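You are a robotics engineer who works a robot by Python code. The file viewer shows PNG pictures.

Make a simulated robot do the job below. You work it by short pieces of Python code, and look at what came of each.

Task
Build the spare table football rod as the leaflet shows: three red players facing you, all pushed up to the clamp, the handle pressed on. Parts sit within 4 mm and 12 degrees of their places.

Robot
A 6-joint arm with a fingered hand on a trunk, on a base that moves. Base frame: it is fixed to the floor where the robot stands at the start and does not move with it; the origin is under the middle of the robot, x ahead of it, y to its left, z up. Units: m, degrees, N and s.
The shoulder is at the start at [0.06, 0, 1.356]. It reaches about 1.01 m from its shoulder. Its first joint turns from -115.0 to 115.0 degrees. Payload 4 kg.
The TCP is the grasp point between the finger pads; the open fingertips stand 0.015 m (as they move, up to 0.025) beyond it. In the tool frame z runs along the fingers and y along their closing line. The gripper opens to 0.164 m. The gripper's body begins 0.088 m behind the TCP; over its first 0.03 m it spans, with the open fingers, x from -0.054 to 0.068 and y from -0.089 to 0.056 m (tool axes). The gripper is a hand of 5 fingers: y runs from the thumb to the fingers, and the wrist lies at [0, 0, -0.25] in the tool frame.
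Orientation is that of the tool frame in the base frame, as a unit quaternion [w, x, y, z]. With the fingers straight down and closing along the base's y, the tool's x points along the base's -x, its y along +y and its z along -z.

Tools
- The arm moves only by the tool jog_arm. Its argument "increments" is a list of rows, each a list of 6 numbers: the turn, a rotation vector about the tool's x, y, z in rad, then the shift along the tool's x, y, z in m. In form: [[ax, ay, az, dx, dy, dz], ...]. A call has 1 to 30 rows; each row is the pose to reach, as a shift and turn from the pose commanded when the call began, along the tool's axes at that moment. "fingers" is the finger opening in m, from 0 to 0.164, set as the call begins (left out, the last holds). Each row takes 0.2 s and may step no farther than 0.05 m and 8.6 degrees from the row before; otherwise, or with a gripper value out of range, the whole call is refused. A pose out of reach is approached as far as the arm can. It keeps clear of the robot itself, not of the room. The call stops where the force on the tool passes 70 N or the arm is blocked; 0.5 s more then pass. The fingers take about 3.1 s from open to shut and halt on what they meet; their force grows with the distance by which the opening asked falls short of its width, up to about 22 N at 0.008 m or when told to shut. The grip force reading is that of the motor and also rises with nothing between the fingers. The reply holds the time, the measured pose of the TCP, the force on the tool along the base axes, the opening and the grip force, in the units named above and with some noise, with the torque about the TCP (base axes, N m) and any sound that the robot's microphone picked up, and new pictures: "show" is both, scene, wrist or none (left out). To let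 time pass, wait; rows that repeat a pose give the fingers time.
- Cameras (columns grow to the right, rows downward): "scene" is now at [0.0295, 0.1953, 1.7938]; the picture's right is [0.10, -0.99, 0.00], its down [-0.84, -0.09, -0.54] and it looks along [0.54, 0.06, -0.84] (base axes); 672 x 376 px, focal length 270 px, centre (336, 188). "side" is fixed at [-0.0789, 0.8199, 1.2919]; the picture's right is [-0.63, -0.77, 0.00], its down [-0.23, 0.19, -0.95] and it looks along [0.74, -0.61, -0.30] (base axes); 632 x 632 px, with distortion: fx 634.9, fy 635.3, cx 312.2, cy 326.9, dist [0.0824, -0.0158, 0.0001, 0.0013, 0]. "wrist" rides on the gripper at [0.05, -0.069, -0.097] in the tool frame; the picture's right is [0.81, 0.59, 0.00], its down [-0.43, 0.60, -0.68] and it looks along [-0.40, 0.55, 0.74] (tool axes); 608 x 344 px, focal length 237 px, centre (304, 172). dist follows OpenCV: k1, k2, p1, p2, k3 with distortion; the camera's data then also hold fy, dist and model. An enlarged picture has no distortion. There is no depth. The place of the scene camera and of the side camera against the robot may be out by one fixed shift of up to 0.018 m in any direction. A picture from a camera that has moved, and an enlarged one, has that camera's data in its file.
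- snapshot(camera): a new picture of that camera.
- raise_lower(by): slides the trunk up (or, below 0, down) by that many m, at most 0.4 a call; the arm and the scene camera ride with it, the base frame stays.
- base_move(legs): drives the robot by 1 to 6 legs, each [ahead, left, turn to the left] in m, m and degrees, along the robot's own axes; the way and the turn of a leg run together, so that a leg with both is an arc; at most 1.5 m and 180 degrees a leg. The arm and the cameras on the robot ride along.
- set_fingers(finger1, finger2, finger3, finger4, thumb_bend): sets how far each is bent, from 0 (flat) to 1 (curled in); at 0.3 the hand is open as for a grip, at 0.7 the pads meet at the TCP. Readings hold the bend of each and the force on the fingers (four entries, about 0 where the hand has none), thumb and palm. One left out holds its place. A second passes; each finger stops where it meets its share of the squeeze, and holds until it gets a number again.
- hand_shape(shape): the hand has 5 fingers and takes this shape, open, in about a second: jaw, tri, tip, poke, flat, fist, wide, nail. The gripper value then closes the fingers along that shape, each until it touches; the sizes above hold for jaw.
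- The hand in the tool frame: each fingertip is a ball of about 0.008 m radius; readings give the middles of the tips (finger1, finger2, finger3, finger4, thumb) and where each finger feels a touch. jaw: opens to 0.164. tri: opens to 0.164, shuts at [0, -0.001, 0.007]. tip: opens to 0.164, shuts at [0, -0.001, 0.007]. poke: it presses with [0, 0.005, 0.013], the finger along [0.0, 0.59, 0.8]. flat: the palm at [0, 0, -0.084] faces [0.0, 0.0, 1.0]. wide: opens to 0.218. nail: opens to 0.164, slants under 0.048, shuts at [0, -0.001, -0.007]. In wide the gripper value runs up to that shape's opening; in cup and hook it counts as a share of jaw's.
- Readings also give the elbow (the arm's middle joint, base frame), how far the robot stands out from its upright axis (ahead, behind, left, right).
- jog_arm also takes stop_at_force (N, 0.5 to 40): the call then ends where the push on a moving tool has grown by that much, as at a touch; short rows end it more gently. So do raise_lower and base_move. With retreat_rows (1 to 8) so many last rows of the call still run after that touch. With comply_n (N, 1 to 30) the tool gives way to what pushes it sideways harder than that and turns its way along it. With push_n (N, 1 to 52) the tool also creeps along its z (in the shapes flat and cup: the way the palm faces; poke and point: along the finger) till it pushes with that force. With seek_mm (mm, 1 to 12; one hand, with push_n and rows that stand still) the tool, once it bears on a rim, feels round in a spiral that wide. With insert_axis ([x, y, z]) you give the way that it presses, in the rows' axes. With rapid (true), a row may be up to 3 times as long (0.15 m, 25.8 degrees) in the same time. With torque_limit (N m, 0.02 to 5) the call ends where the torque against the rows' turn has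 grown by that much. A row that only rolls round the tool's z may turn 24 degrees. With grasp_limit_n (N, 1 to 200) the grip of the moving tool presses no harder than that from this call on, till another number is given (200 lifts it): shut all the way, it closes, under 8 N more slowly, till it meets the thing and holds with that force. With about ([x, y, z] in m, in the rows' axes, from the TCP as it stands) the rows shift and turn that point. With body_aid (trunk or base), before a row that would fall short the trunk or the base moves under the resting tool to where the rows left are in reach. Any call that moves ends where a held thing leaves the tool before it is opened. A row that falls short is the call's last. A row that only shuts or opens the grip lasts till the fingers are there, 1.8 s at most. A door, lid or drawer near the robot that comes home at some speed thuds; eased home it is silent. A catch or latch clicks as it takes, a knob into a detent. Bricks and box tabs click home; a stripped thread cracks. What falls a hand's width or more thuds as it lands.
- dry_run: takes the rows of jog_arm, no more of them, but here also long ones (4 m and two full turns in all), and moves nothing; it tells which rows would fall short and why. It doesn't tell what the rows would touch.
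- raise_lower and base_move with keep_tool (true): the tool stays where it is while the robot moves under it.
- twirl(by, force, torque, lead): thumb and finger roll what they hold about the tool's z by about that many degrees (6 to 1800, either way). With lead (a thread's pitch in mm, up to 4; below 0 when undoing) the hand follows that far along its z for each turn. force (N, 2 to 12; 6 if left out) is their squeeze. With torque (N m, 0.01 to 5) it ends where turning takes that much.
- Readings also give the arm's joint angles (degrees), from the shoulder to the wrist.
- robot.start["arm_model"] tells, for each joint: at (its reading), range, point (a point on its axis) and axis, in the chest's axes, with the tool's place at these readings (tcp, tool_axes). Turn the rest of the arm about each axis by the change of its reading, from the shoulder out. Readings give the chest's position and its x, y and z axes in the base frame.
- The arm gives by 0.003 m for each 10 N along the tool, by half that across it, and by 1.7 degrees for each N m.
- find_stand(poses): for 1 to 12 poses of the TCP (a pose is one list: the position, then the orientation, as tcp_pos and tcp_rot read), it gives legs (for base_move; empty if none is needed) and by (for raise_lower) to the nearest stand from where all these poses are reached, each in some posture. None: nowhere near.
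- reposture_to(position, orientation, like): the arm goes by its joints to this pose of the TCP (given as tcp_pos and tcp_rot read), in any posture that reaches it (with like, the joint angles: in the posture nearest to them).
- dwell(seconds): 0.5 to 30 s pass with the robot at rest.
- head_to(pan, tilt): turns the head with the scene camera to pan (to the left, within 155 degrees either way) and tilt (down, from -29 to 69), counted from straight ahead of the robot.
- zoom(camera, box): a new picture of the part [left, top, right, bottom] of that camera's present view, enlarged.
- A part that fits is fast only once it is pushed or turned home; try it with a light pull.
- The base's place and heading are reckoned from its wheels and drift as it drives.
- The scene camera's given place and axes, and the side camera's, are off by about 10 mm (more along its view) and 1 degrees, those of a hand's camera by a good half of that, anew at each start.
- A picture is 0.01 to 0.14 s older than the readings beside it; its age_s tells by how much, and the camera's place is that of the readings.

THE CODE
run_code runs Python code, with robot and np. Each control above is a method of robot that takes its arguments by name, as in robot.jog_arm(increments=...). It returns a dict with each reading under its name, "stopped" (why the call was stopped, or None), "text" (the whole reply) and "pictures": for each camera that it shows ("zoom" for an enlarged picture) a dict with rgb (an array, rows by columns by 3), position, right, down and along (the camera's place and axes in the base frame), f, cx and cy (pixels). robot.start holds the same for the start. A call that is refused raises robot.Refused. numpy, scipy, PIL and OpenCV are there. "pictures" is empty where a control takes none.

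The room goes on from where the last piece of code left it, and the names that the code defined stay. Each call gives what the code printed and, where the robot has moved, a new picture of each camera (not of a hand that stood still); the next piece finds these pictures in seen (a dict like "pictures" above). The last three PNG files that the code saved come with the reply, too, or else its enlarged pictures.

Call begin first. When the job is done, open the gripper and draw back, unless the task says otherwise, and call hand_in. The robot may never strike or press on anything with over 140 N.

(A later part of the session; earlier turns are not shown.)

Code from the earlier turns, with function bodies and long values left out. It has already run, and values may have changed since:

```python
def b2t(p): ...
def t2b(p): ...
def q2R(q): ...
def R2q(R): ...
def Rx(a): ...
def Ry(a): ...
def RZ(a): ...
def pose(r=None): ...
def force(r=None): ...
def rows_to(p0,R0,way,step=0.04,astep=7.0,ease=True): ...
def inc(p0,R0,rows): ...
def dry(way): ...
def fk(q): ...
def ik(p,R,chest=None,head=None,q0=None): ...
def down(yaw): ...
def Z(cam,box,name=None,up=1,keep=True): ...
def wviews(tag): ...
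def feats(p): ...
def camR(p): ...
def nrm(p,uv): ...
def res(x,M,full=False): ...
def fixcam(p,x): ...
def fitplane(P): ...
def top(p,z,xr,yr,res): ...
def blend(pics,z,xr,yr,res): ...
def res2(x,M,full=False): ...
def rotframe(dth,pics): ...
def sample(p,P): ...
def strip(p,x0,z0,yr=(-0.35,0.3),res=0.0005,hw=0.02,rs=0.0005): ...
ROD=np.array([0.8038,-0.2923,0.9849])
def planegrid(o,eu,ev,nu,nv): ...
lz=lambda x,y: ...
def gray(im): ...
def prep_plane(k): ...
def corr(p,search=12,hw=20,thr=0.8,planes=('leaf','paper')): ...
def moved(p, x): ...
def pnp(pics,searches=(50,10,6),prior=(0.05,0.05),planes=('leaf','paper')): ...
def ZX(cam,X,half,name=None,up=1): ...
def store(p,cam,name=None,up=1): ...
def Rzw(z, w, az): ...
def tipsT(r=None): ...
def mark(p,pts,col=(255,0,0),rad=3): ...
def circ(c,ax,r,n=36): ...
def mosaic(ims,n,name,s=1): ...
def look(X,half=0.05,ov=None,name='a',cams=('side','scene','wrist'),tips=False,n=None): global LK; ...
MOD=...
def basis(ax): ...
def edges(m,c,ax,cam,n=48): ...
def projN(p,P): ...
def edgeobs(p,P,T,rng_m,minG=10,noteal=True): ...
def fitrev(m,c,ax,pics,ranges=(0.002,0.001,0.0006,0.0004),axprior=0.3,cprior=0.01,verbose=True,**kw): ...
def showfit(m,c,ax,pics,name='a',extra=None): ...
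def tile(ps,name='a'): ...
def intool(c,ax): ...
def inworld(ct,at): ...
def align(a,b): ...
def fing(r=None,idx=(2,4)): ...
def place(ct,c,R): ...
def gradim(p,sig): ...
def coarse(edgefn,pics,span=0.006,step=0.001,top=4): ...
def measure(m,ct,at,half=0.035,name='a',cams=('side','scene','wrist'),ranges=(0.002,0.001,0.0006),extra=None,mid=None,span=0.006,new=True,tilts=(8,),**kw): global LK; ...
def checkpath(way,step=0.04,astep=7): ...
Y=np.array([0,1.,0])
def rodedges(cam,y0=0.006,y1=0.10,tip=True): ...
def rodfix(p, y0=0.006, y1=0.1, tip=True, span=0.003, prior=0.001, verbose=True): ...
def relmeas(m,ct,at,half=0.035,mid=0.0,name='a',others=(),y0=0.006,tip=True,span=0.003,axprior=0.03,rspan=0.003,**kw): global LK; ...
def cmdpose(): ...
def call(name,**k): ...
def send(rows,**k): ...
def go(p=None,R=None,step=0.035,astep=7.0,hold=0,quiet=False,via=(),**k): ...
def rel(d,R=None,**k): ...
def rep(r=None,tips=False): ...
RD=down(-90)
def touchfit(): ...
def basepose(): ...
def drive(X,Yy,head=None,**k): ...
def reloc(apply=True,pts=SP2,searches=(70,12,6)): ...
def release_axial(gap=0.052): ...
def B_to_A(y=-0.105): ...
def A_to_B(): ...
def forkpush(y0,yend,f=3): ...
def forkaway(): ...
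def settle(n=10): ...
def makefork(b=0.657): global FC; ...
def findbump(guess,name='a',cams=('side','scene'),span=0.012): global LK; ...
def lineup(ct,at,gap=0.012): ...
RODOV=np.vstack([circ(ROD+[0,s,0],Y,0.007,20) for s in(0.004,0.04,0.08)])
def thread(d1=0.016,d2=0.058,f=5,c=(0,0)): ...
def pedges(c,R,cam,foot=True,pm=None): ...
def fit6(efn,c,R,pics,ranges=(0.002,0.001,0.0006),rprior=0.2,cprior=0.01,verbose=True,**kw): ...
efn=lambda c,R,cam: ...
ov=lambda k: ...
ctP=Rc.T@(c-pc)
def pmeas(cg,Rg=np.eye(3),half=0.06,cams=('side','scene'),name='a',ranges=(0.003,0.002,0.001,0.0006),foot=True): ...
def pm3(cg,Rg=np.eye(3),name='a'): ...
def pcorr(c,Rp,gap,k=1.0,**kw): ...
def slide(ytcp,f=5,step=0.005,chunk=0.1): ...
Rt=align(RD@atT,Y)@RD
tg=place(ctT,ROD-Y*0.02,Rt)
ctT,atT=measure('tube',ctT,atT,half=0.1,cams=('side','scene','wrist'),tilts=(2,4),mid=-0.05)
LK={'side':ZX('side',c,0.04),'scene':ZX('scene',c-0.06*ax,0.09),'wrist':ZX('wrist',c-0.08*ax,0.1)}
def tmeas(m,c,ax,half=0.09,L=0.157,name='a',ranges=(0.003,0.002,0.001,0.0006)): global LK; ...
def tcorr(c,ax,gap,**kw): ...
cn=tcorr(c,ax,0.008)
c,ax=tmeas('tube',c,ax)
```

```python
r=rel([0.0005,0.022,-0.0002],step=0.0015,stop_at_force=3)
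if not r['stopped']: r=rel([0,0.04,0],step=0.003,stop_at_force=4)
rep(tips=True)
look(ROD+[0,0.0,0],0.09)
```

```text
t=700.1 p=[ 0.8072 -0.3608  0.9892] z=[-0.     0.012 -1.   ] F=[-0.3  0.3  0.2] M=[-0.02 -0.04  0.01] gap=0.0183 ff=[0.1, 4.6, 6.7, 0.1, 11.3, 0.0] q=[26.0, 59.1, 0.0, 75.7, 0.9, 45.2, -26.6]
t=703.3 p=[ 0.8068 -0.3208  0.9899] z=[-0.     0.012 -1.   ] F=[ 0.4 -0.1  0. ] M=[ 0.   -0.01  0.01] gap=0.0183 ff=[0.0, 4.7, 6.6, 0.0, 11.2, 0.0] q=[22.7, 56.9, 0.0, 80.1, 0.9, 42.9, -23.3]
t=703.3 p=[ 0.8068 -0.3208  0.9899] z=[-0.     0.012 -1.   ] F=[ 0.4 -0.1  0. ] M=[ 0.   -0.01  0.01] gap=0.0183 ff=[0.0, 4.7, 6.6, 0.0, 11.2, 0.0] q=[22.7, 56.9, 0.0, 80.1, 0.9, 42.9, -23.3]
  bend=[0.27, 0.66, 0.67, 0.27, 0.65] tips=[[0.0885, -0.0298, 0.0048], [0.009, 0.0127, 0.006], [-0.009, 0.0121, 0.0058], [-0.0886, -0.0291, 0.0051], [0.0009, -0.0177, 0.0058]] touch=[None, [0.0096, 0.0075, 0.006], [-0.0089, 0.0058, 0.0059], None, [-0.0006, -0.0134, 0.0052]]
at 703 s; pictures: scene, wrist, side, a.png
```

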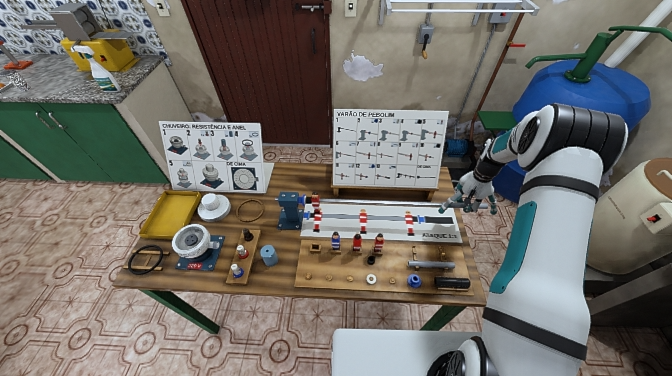

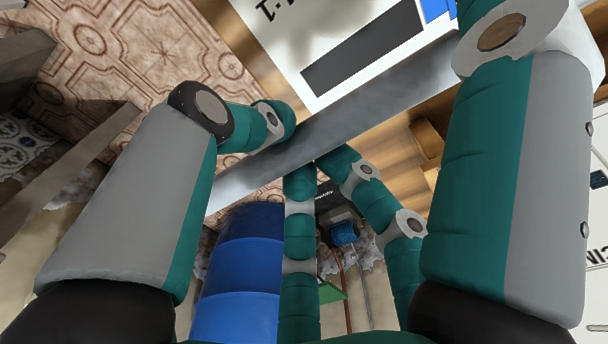

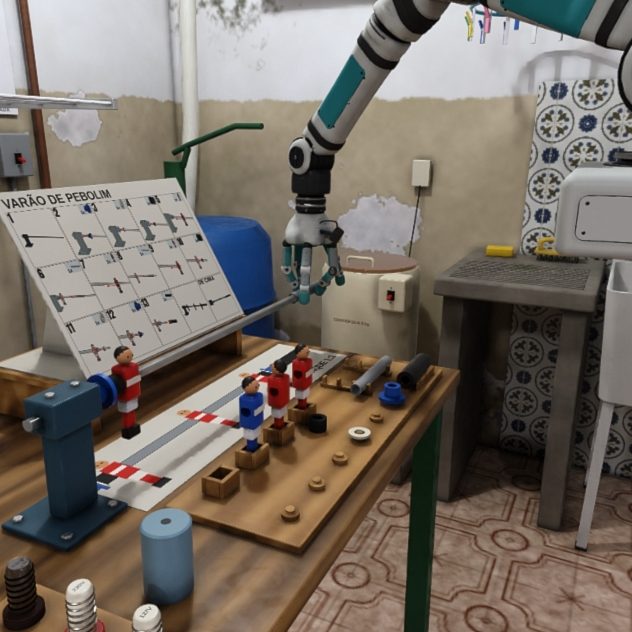

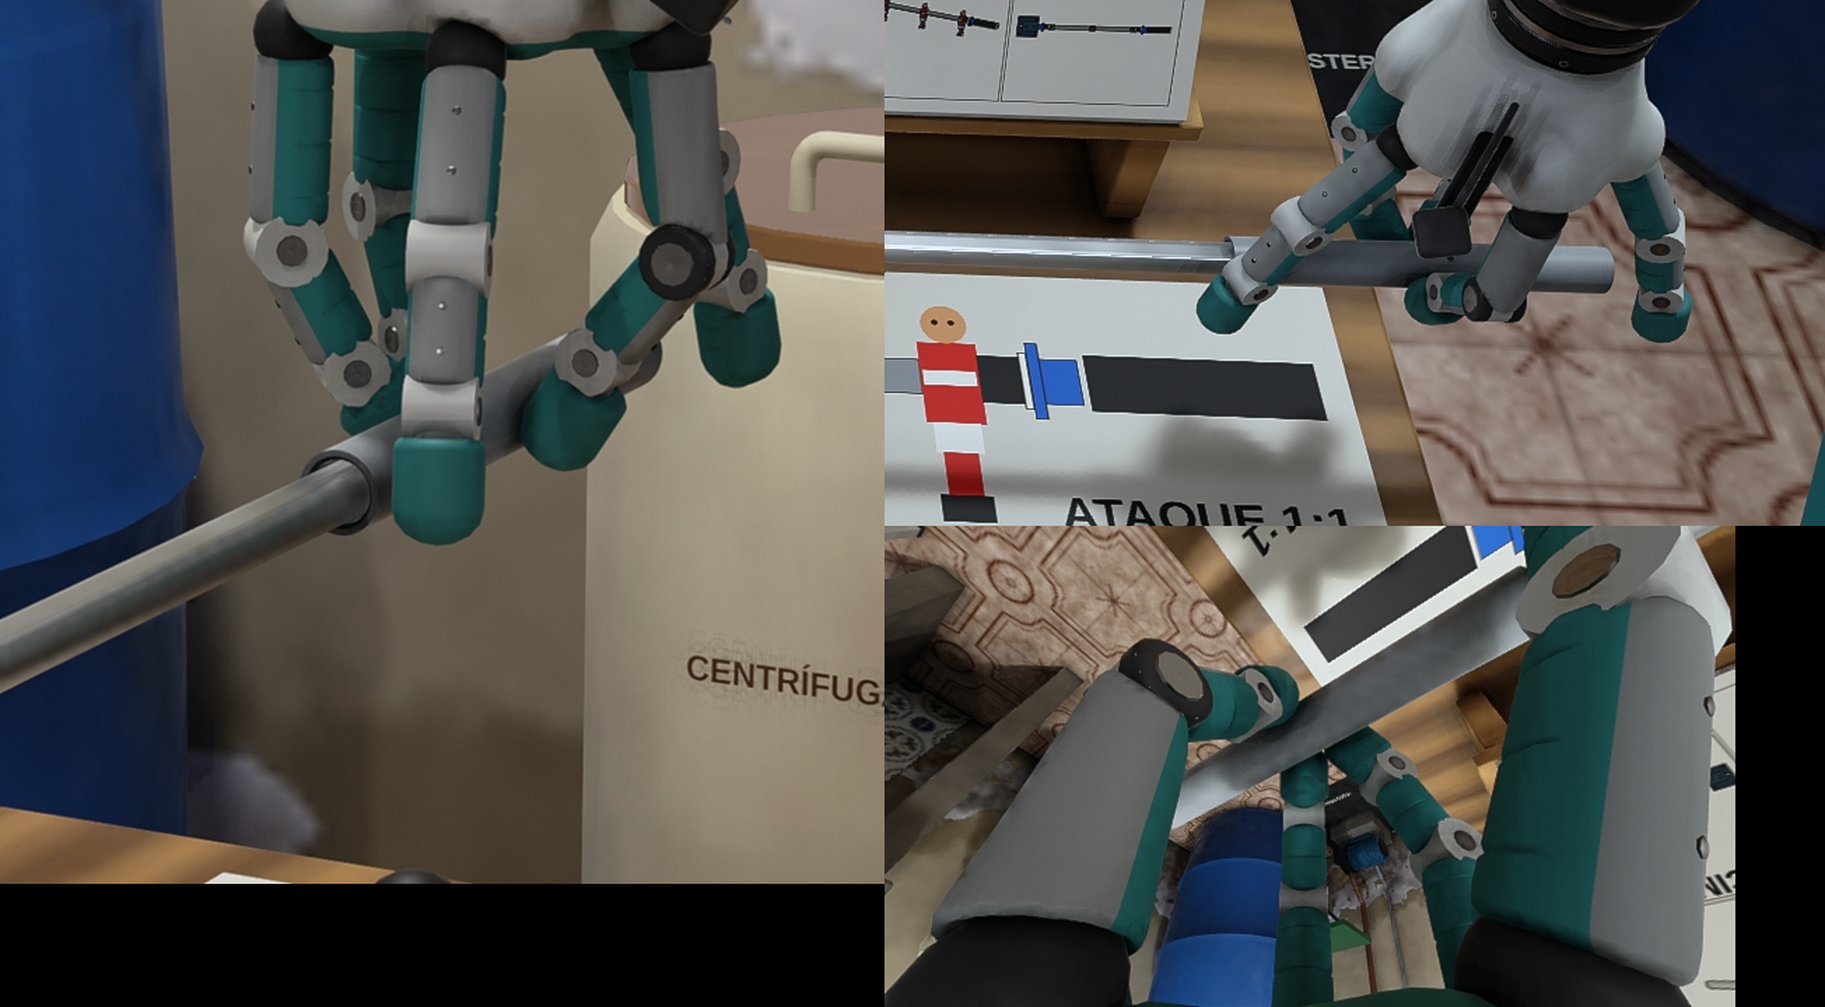

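```python
r=slide(0.06)
if r is None:
    go(hold=2,fingers=0.036);settle()
    r=rel([0,-0.04,0],step=0.005,stop_at_force=3)
    if not r['stopped']:
        go(hold=2,fingers=0.0,grasp_limit_n=8);settle();rep()
        r=slide(0.075)
look([0.8038,0.17,0.99],0.08)
```

```text
t=708.3 p=[ 0.8072 -0.2189  0.9896] z=[-0.     0.012 -1.   ] F=[-0.5  0.4 -0.4] M=[0.01 0.02 0.  ] gap=0.0183 ff=[0.0, 4.4, 5.8, 0.1, 10.1, 0.0] q=[13.6, 53.5, 0.0, 87.2, 1.0, 39.2, -14.3] meanF=[ 0.2  -0.14 -0.23]
t=713.2 p=[ 0.8073 -0.1181  0.9887] z=[-0.001  0.009 -1.   ] F=[ 0.4  0.6 -0.3] M=[-0.    0.01  0.01] gap=0.0187 ff=[0.0, 5.3, 5.4, 0.0, 10.9, 0.0] q=[3.9, 52.1, 0.0, 90.1, 1.0, 37.5, -4.6] meanF=[-0.37  0.01 -0.01]
t=718.2 p=[ 0.8067 -0.018   0.9901] z=[-0.001  0.009 -1.   ] F=[ 0.8  0.6 -0.8] M=[-0.   -0.03  0.  ] gap=0.0191 ff=[0.1, 4.6, 5.7, 0.0, 10.3, 0.2] q=[-5.8, 52.5, 0.0, 89.1, 0.9, 38.0, 5.2] meanF=[ 0.13 -0.06 -0.58]
t=722.1 p=[0.8066 0.0595 0.9898] z=[-0.004  0.009 -1.   ] F=[-0.8 -0.7 -0.6] M=[-0.02  0.01 -0.02] gap=0.0192 ff=[0.1, 4.1, 6.6, 0.0, 10.7, 0.0] q=[-13.3, 54.3, 0.0, 85.5, 0.8, 39.8, 12.7] meanF=[-0.69 -0.13 -0.5 ]
t=722.9 p=[0.8067 0.0594 0.9899] z=[-0.001  0.009 -1.   ] F=[0.  0.3 0.6] M=[0.04 0.01 0.  ] gap=0.0189 ff=[0.1, 4.3, 6.1, 0.0, 10.4, 0.0] q=[-13.3, 54.2, 0.0, 85.5, 0.8, 39.8, 12.7] meanF=[ 0.44 -0.03 -0.1 ]
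t=723.7 p=[0.8067 0.0593 0.9899] z=[-0.001  0.009 -1.   ] F=[ 0.1 -0.5  0. ] M=[0.   0.   0.02] gap=0.0189 ff=[0.0, 4.3, 6.0, 0.0, 10.2, 0.0] q=[-13.3, 54.2, 0.0, 85.5, 0.8, 39.8, 12.7] meanF=[-0.33  0.04 -0.28]
t=724.5 p=[0.8061 0.06   0.9892] z=[-0.001  0.009 -1.   ] F=[ 0.5 -0.4  0.6] M=[-0.04 -0.01 -0.02] gap=0.0189 ff=[0.0, 4.2, 6.0, 0.0, 10.4, 0.0] q=[-13.3, 54.4, 0.0, 85.4, 0.8, 39.8, 12.7] meanF=[-0.28 -0.23 -0.1 ]
t=726.4 p=[0.8061 0.0599 0.9892] z=[-0.001  0.009 -1.   ] F=[ 0.1 -0.  -0.4] M=[0.   0.   0.02] gap=0.036 ff=[0.1, 0.1, 0.0, 0.1, 0.1, 0.0] q=[-13.2, 54.4, 0.0, 85.4, 0.8, 39.8, 12.7] meanF=[-0.12  0.09 -0.1 ]
t=729.6 p=[0.8062 0.0197 0.9896] z=[-0.001  0.009 -1.   ] F=[-0.6 -0.8 -0.6] M=[0.06 0.02 0.03] gap=0.036 ff=[0.0, 0.1, 0.1, 0.1, 0.0, 0.0] q=[-9.5, 53.3, 0.0, 87.6, 0.9, 38.7, 8.9]
t=731.3 p=[0.807  0.0194 0.9886] z=[ 0.     0.007 -1.   ] F=[-1.8  0.6  0.3] M=[ 0.   -0.01 -0.02] gap=0.0183 ff=[0.1, 3.5, 3.2, 0.0, 8.2, 0.0] q=[-9.6, 53.4, 0.0, 87.6, 0.9, 38.7, 9.0] meanF=[-0.4  -0.11  0.08]
t=734.3 p=[0.8073 0.0194 0.9887] z=[ 0.002  0.008 -1.   ] F=[-1.8  0.4 -0.4] M=[-0.02  0.01 -0.03] gap=0.0182 ff=[0.0, 4.1, 4.1, 0.0, 9.0, 0.0] q=[-9.6, 53.4, 0.0, 87.6, 0.9, 38.7, 9.0] meanF=[-0.68 -0.14  0.17]
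t=737.3 p=[0.8065 0.0749 0.9893] z=[-0.001  0.009 -1.   ] F=[-0.7  0.4 -0.7] M=[0.03 0.01 0.  ] gap=0.0182 ff=[0.1, 4.0, 4.0, 0.1, 9.0, 0.0] q=[-14.7, 54.9, 0.0, 84.3, 0.8, 40.3, 14.1] meanF=[-0.85 -0.02  0.33]
at 737 s; pictures: scene, wrist, side, a.png
```

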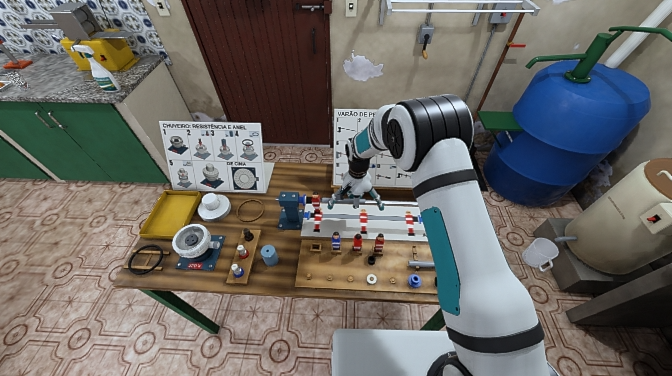

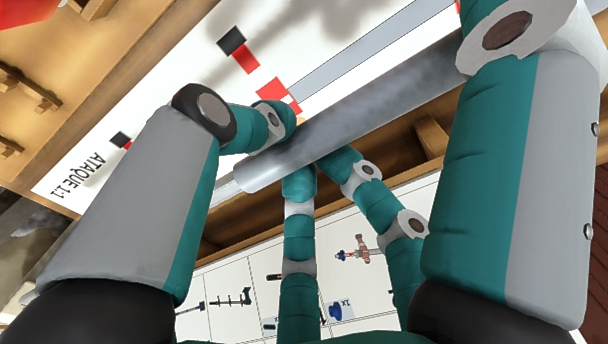

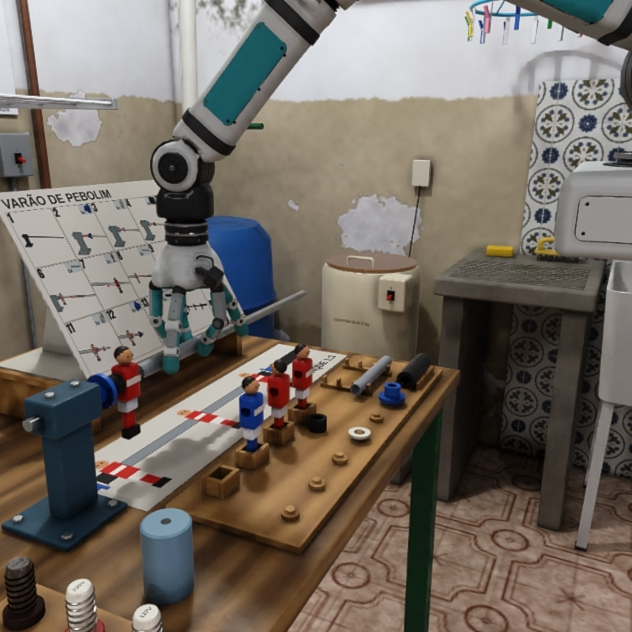

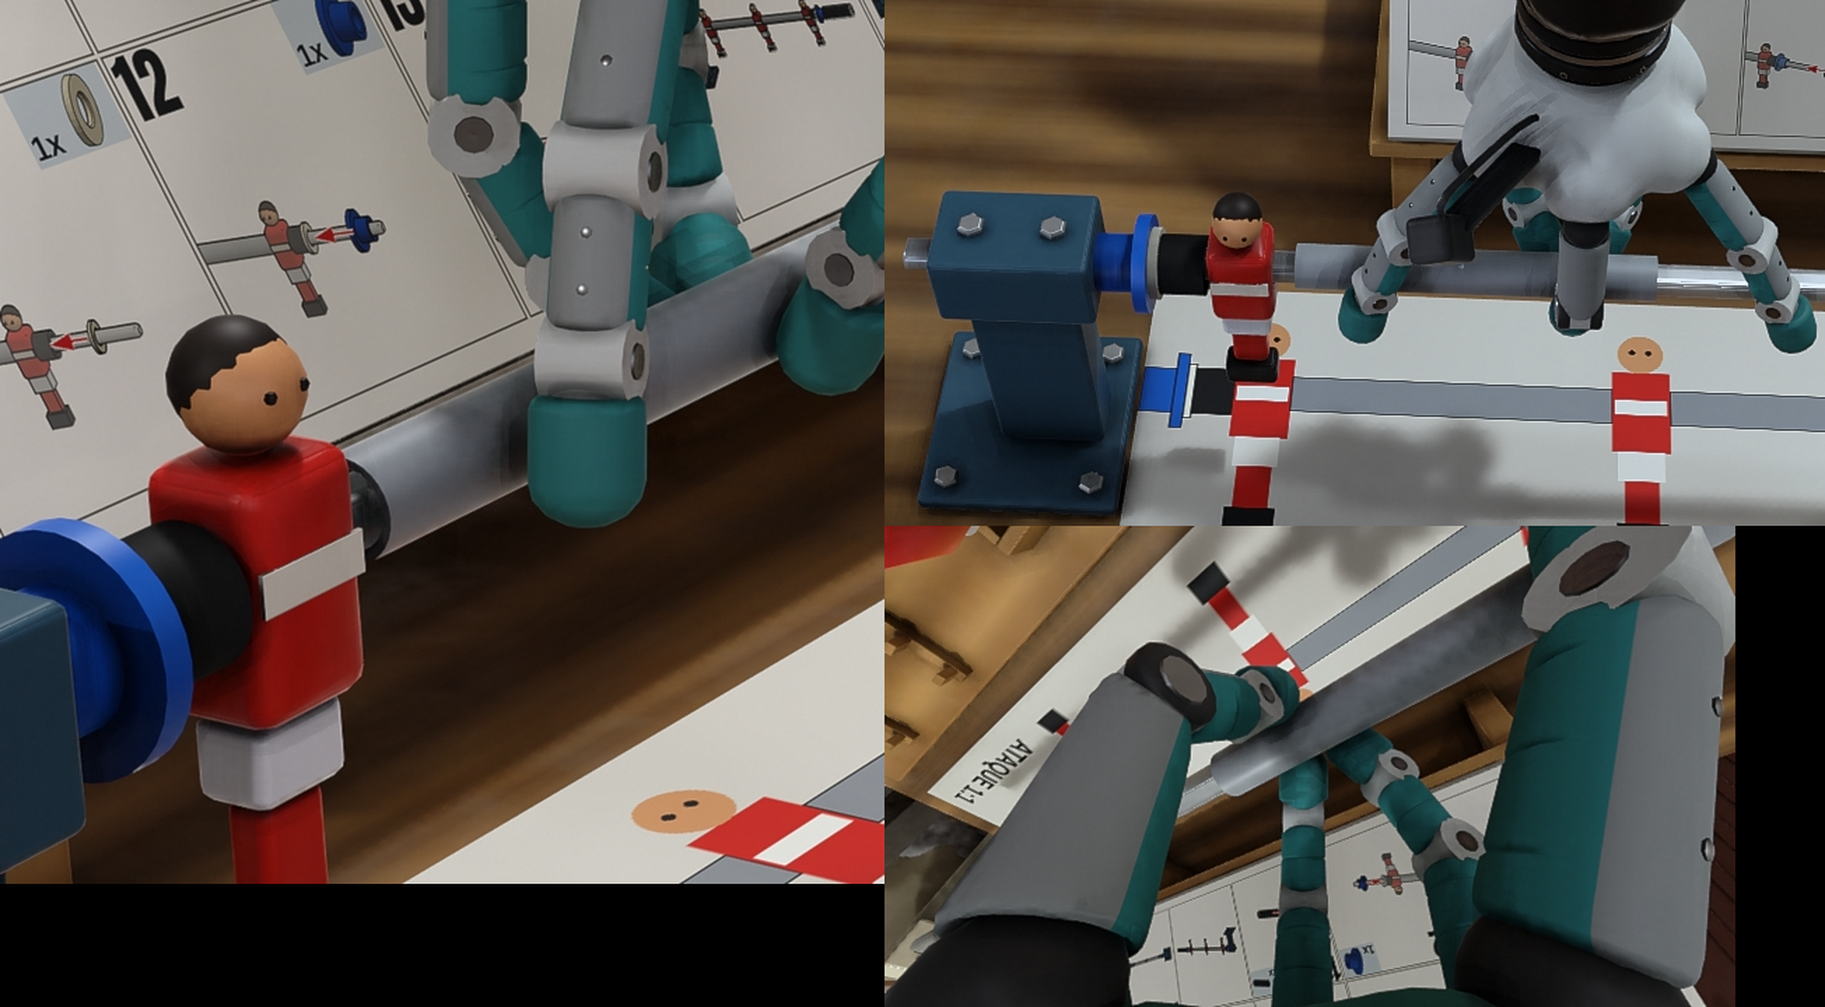

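```python
def slide(ytcp,f=5,step=0.005,chunk=0.1):
    while True:
        p,R=cmdpose();y=min(ytcp,p[1]+chunk)
        r=go([p[0],y,p[2]],R,step=step,stop_at_force=f,hold=2)
        if r['stopped']: return r
        if y>=ytcp: return None
r=rel([0,0.018,0],step=0.0015,stop_at_force=4)
go(hold=2,fingers=0.04);settle()
r=rel([0,0,0.04],step=0.005,stop_at_force=3)
if not r['stopped']:
    rel([0,-0.02,0.06],step=0.02)
    go([0.72,-0.2,1.10],RD)
look([0.8038,0.13,0.985],0.11,name='a',cams=('side','scene'))
c,ax=fitrev('tube',[0.8038,0.2065,0.9845],Y,[LK['side'],LK['scene']])
look([0.6686,0.025,0.93],0.075,name='b',cams=('side','scene'))
P2,R2_=fit6(efn,np.array([0.6686,0.0625,0.939]),RZ(180),[LK['side'],LK['scene']],ranges=(0.003,0.002,0.001,0.0006),rprior=0.05)
P3,R3_=fit6(efn,np.array([0.6686,-0.0135,0.939]),np.eye(3),[LK['side'],LK['scene']],ranges=(0.003,0.002,0.001,0.0006),rprior=0.05)
mosaic([mark(mark(LK[k],efn(P2,R2_,LK[k]['position'])[0],(0,255,0),rad=1),efn(P3,R3_,LK[k]['position'])[0],(0,255,0),rad=1)['rgb'] for k in('side','scene')],2,'b',1.4)
```

```text
t=740.3 p=[0.8077 0.0863 0.9898] z=[-0.001  0.009 -1.   ] F=[-1.6 -2.8 -0.4] M=[0.   0.01 0.01] gap=0.0182 ff=[0.0, 4.0, 3.8, 0.0, 9.7, 0.0] q=[-15.8, 55.5, 0.0, 83.2, 0.7, 40.9, 15.3]
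  STOPPED: stopped in row 12: the force on the tool changed by as much as was asked; the commanded pose now lies on the row's line, as far along as the tool got
  stopped in row 12: the force on the tool changed by as much as was asked; the commanded pose now lies on the row's line, as far along as the tool got
t=742.0 p=[0.8063 0.0886 0.9905] z=[-0.001  0.009 -1.   ] F=[ 0.2 -0.2  0.4] M=[ 0.01 -0.    0.03] gap=0.0407 ff=[0.0, 0.0, 0.1, 0.1, 0.1, 0.1] q=[-15.9, 55.3, 0.0, 83.5, 0.8, 40.8, 15.3] meanF=[-0.44 -0.77 -0.63]
t=745.4 p=[0.8061 0.0881 1.0309] z=[-0.001  0.009 -1.   ] F=[ 0.1 -0.5  0.2] M=[-0.   -0.01  0.01] gap=0.0407 ff=[0.0, 0.0, 0.0, 0.0, 0.0, 0.1] q=[-15.8, 50.7, 0.0, 84.9, 0.7, 43.9, 15.3]
t=746.7 p=[0.8071 0.0663 1.0897] z=[-0.     0.012 -1.   ] F=[-0.8  0.  -0.3] M=[-0.    0.02  0.01] gap=0.0408 ff=[0.0, 0.0, 0.0, 0.0, 0.1, 0.0] q=[-14.0, 43.9, 0.0, 87.3, 0.7, 48.3, 13.5]
t=749.5 p=[ 0.7195 -0.1987  1.0974] z=[ 0.002  0.001 -1.   ] F=[-0.   0.4  0. ] M=[-0.    0.01  0.01] gap=0.0408 ff=[0.1, 0.1, 0.0, 0.1, 0.0, 0.0] q=[13.2, 30.5, 0.0, 109.7, 0.2, 39.4, -11.8]
fit [0.8038 0.2072 0.9838] [0.0005 1.     0.0004] n [186, 204] med 0.052
fit [0.6685 0.0633 0.9386] rot [  0.6  -0.4 177. ] n [289, 217] med 0.241
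fit [ 0.6685 -0.0118  0.9379] rot [ 0.   0.  -4.6] n [292, 261] med 0.206
at 750 s; pictures: scene, wrist, side, a.png, b.png
```

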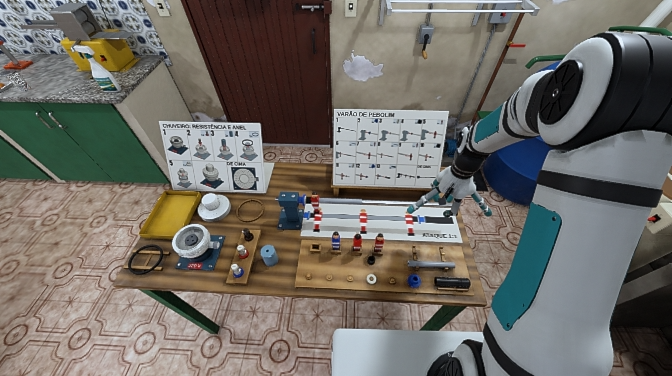

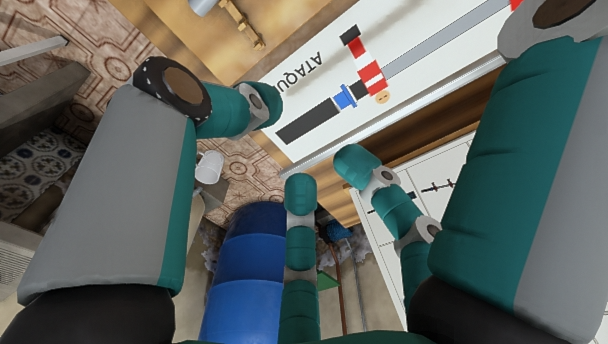

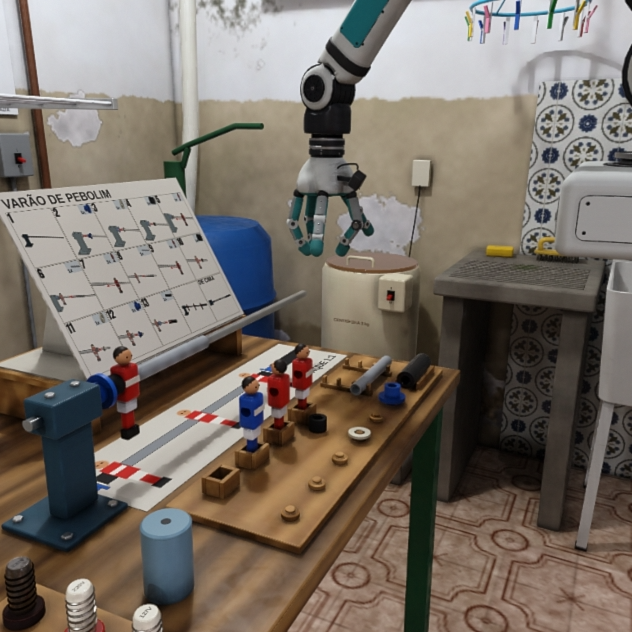

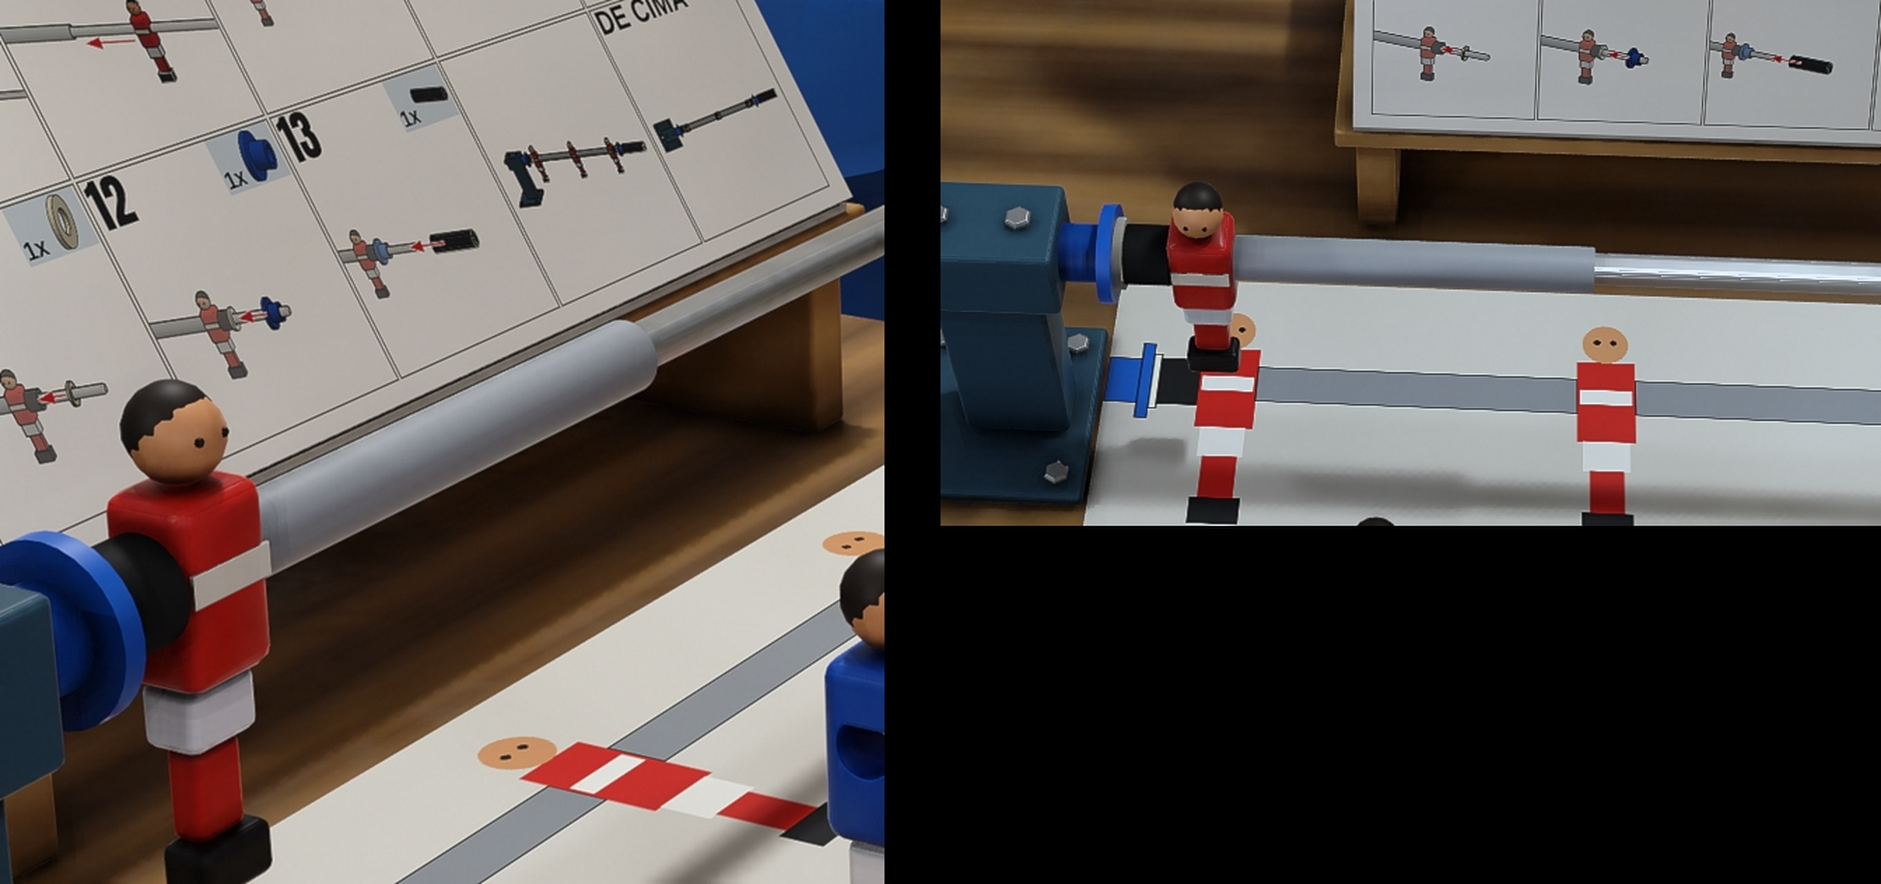

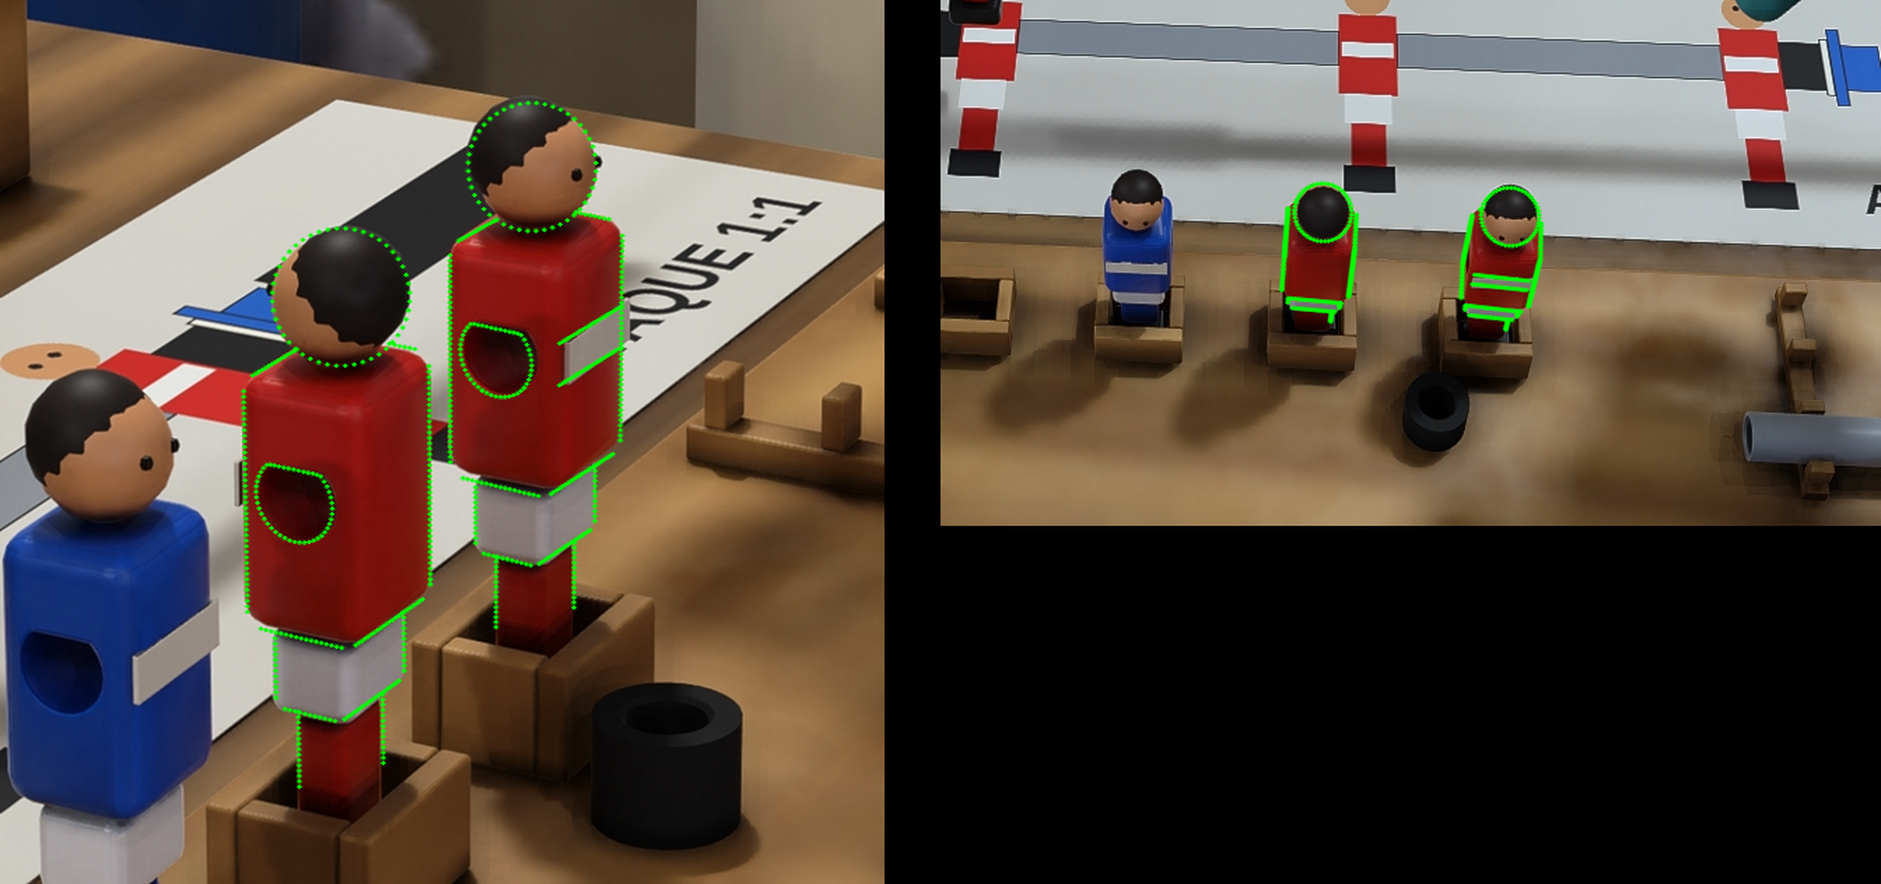

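```python
pg=np.array([0.6695,-0.0125,0.9495])
go(pg+[0,0,0.12],RD,fingers=0.052);settle()
go(pg+[0,0,0.06],RD,step=0.015)
r=go(pg,RD,step=0.004,stop_at_force=3)
rep(tips=True)
look([0.6686,0.02,0.95],0.09,tips=True)
```

```text
t=751.3 p=[ 0.6697 -0.0108  1.0695] z=[ 0.003 -0.001 -1.   ] F=[-0.2  0.7  0.1] M=[-0.    0.01 -0.01] gap=0.0525 ff=[0.0, 0.0, 0.0, 0.0, 0.1, 0.0] q=[-9.6, 28.5, 0.0, 119.4, -0.2, 31.6, 11.4]
t=753.9 p=[ 0.6695 -0.0115  1.0096] z=[ 0.002 -0.003 -1.   ] F=[-0.2 -0.1 -0.5] M=[ 0.05  0.02 -0.03] gap=0.0525 ff=[0.1, 0.1, 0.1, 0.0, 0.0, 0.0] q=[-9.4, 37.0, 0.0, 117.8, -0.2, 24.9, 11.6]
t=757.5 p=[ 0.669  -0.0111  0.9496] z=[ 0.001 -0.002 -1.   ] F=[-0.1  0.4  0.7] M=[-0.    0.02 -0.06] gap=0.0525 ff=[0.0, 0.0, 0.1, 0.1, 0.1, 0.0] q=[-9.4, 45.8, 0.0, 114.8, -0.3, 19.0, 11.8]
t=757.5 p=[ 0.669  -0.0111  0.9496] z=[ 0.001 -0.002 -1.   ] F=[-0.1  0.4  0.7] M=[-0.    0.02 -0.06] gap=0.0525 ff=[0.0, 0.0, 0.1, 0.1, 0.1, 0.0] q=[-9.4, 45.8, 0.0, 114.8, -0.3, 19.0, 11.8]
  bend=[0.0, 0.57, 0.58, 0.0, 0.57] tips=[[0.1119, -0.0358, -0.0107], [0.0203, 0.0272, 0.0066], [-0.02, 0.0277, 0.0061], [-0.1122, -0.036, -0.0109], [0.0002, -0.0339, 0.0072]] touch=None
at 757 s; pictures: scene, wrist, side, a.png
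```

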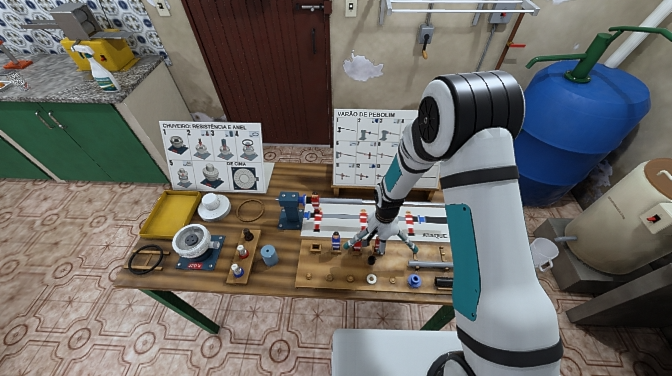

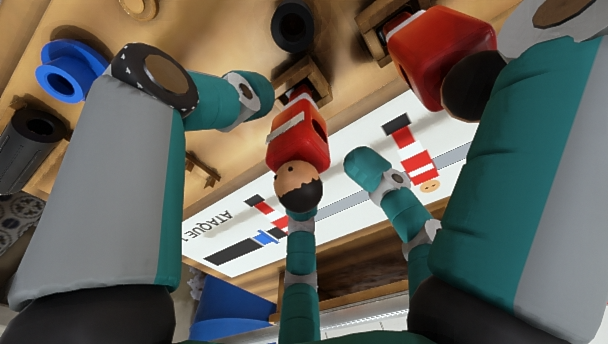

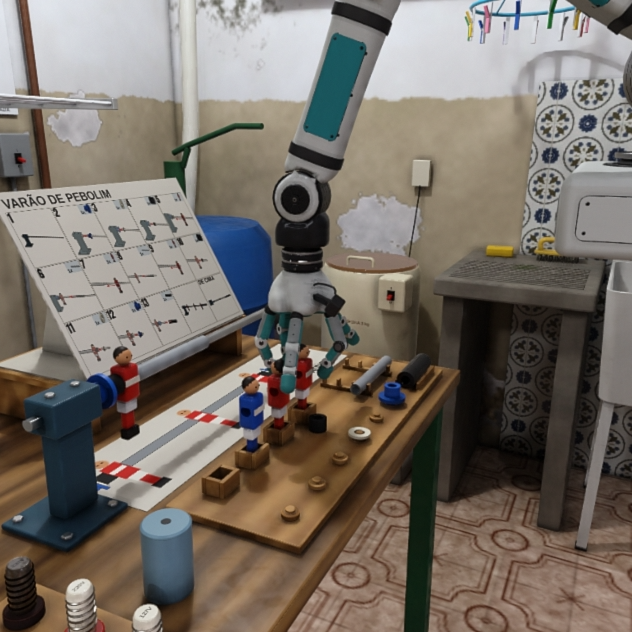

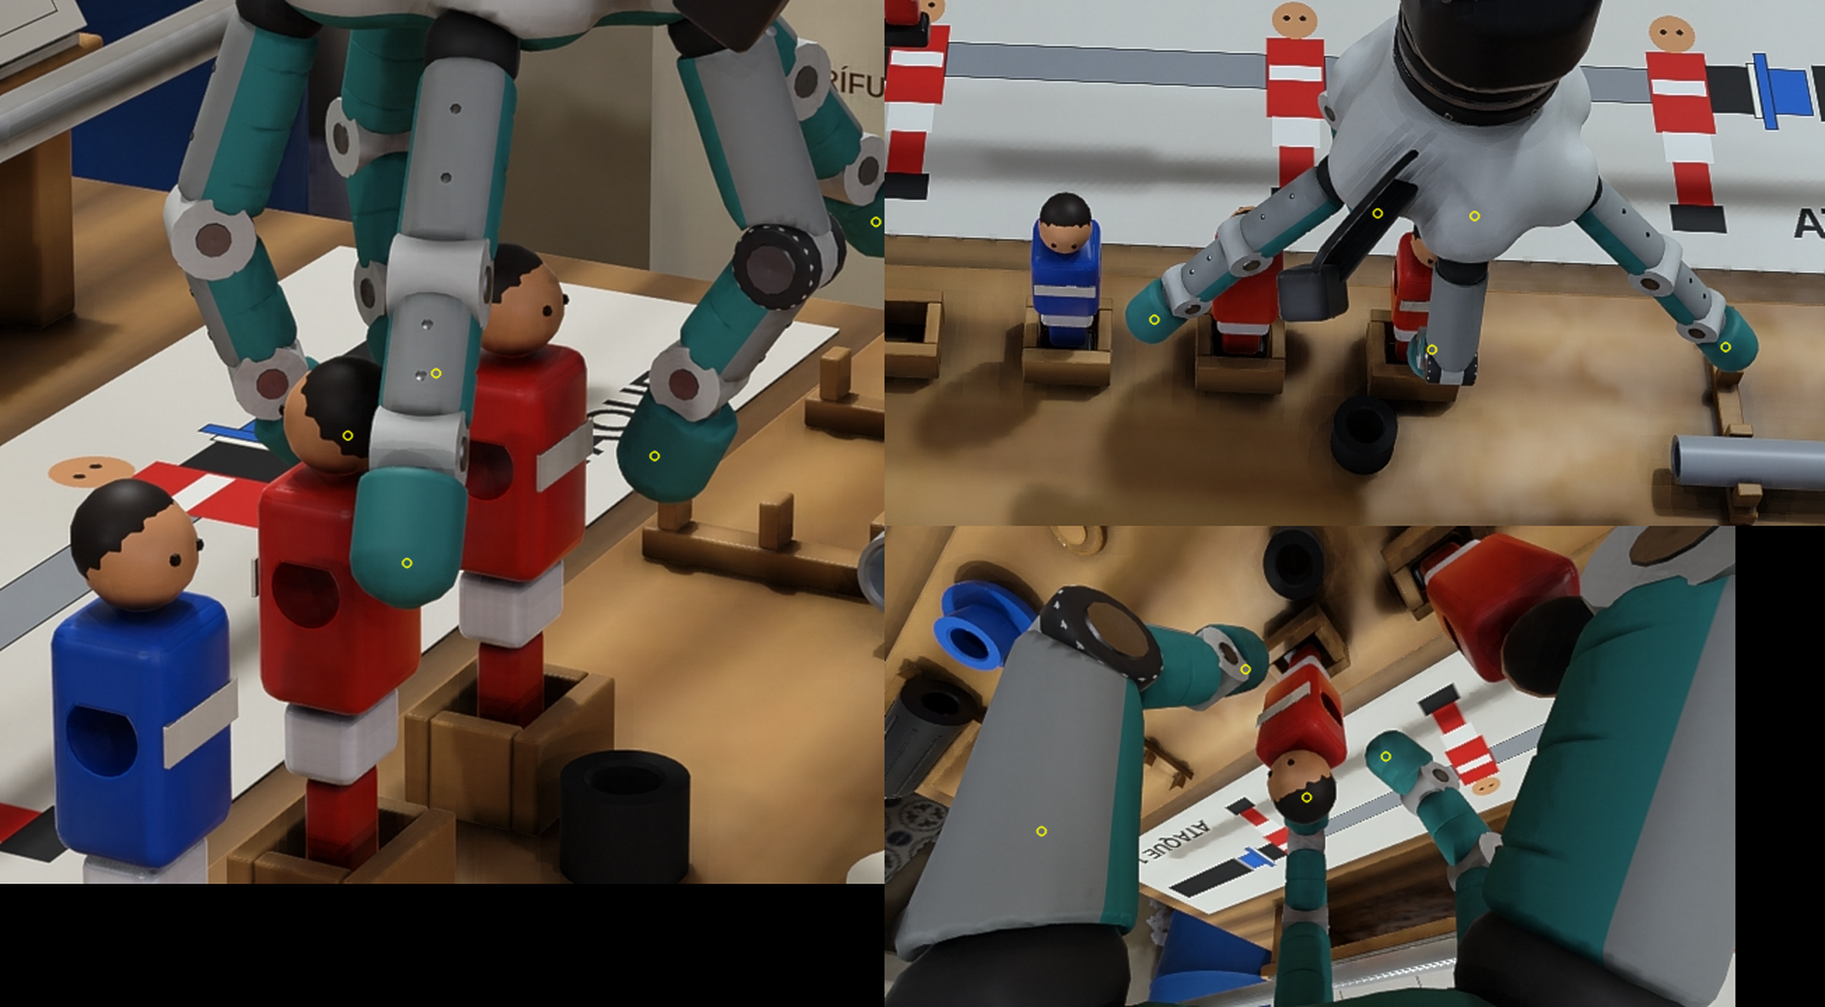

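```python
rel([0,-0.001,0],hold=1)
go(hold=2,fingers=0.0,grasp_limit_n=10);settle();rep(tips=True)
r=rel([0,0,0.03],step=0.004,stop_at_force=5)
if not r['stopped']: r=rel([0,0,0.04],step=0.005,stop_at_force=4)
rep(tips=True)
cg=pose()[0]+RD@ctP
look(cg+[0,0.02,-0.02],0.08,name='a')
c,Rp=fit6(efn,cg,np.eye(3),[LK['side'],LK['wrist'],LK['scene']],ranges=(0.003,0.002,0.001,0.0006),rprior=0.05)
```

```text
t=758.2 p=[ 0.6689 -0.0133  0.9486] z=[ 0.002 -0.003 -1.   ] F=[-0.1 -0.  -0.1] M=[ 0.01 -0.03  0.02] gap=0.0525 ff=[0.0, 0.0, 0.0, 0.0, 0.1, 0.0] q=[-9.3, 45.7, 0.0, 115.0, -0.3, 18.9, 11.6]
t=760.3 p=[ 0.6687 -0.0134  0.9484] z=[ 0.002 -0.003 -1.   ] F=[-0.8  0.7  0.5] M=[-0.   -0.01  0.02] gap=0.0236 ff=[0.0, 5.2, 4.9, 0.0, 9.8, 0.0] q=[-9.3, 45.8, 0.0, 115.0, -0.3, 18.9, 11.6] meanF=[ 0.22 -0.05  0.08]
t=762.7 p=[ 0.6688 -0.0133  0.9485] z=[ 0.002 -0.003 -1.   ] F=[ 0.1 -0.2  0.8] M=[-0.   -0.03  0.02] gap=0.0227 ff=[0.0, 6.0, 4.7, 0.1, 10.7, 0.0] q=[-9.3, 45.7, 0.0, 115.0, -0.3, 18.9, 11.6]
  bend=[0.27, 0.65, 0.64, 0.27, 0.65] tips=[[0.0897, -0.0292, 0.0046], [0.0111, 0.0166, 0.0052], [-0.0104, 0.0157, 0.0052], [-0.0899, -0.0291, 0.0054], [0.0001, -0.0187, 0.0062]] touch=[None, [0.0111, 0.0104, 0.0071], [-0.0111, 0.0107, 0.0065], None, [-0.0008, -0.0124, 0.0068]] meanF=[ 0.1   0.19 -0.57]
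t=764.9 p=[ 0.6691 -0.0126  0.9807] z=[ 0.002 -0.003 -1.   ] F=[0.  0.  0.4] M=[ 0.02  0.05 -0.01] gap=0.0224 ff=[0.0, 5.9, 5.1, 0.0, 10.8, 0.0] q=[-9.4, 41.2, 0.0, 116.6, -0.3, 21.8, 11.7]
t=767.0 p=[ 0.6688 -0.013   1.0187] z=[ 0.002 -0.003 -1.   ] F=[-0.3 -0.6 -0.2] M=[-0.03  0.03 -0.01] gap=0.023 ff=[0.0, 6.6, 5.2, 0.1, 11.5, 0.0] q=[-9.2, 35.5, 0.0, 118.2, -0.2, 25.9, 11.5]
t=767.0 p=[ 0.6688 -0.013   1.0187] z=[ 0.002 -0.003 -1.   ] F=[-0.3 -0.6 -0.2] M=[-0.03  0.03 -0.01] gap=0.023 ff=[0.0, 6.6, 5.2, 0.1, 11.5, 0.0] q=[-9.2, 35.5, 0.0, 118.2, -0.2, 25.9, 11.5]
  bend=[0.27, 0.65, 0.65, 0.27, 0.65] tips=[[0.0897, -0.0292, 0.0046], [0.012, 0.0152, 0.0054], [-0.011, 0.0161, 0.0067], [-0.0899, -0.0291, 0.0054], [-0.0004, -0.0182, 0.0074]] touch=[None, [0.0112, 0.0088, 0.0072], [-0.0125, 0.0103, 0.0056], None, [0.0003, -0.0143, 0.0072]]
fit [ 0.6664 -0.0119  1.0083] rot [-0.8  1.2 -2.2] n [111, 228, 95] med 0.342
at 767 s; pictures: scene, wrist, side, a.png
```

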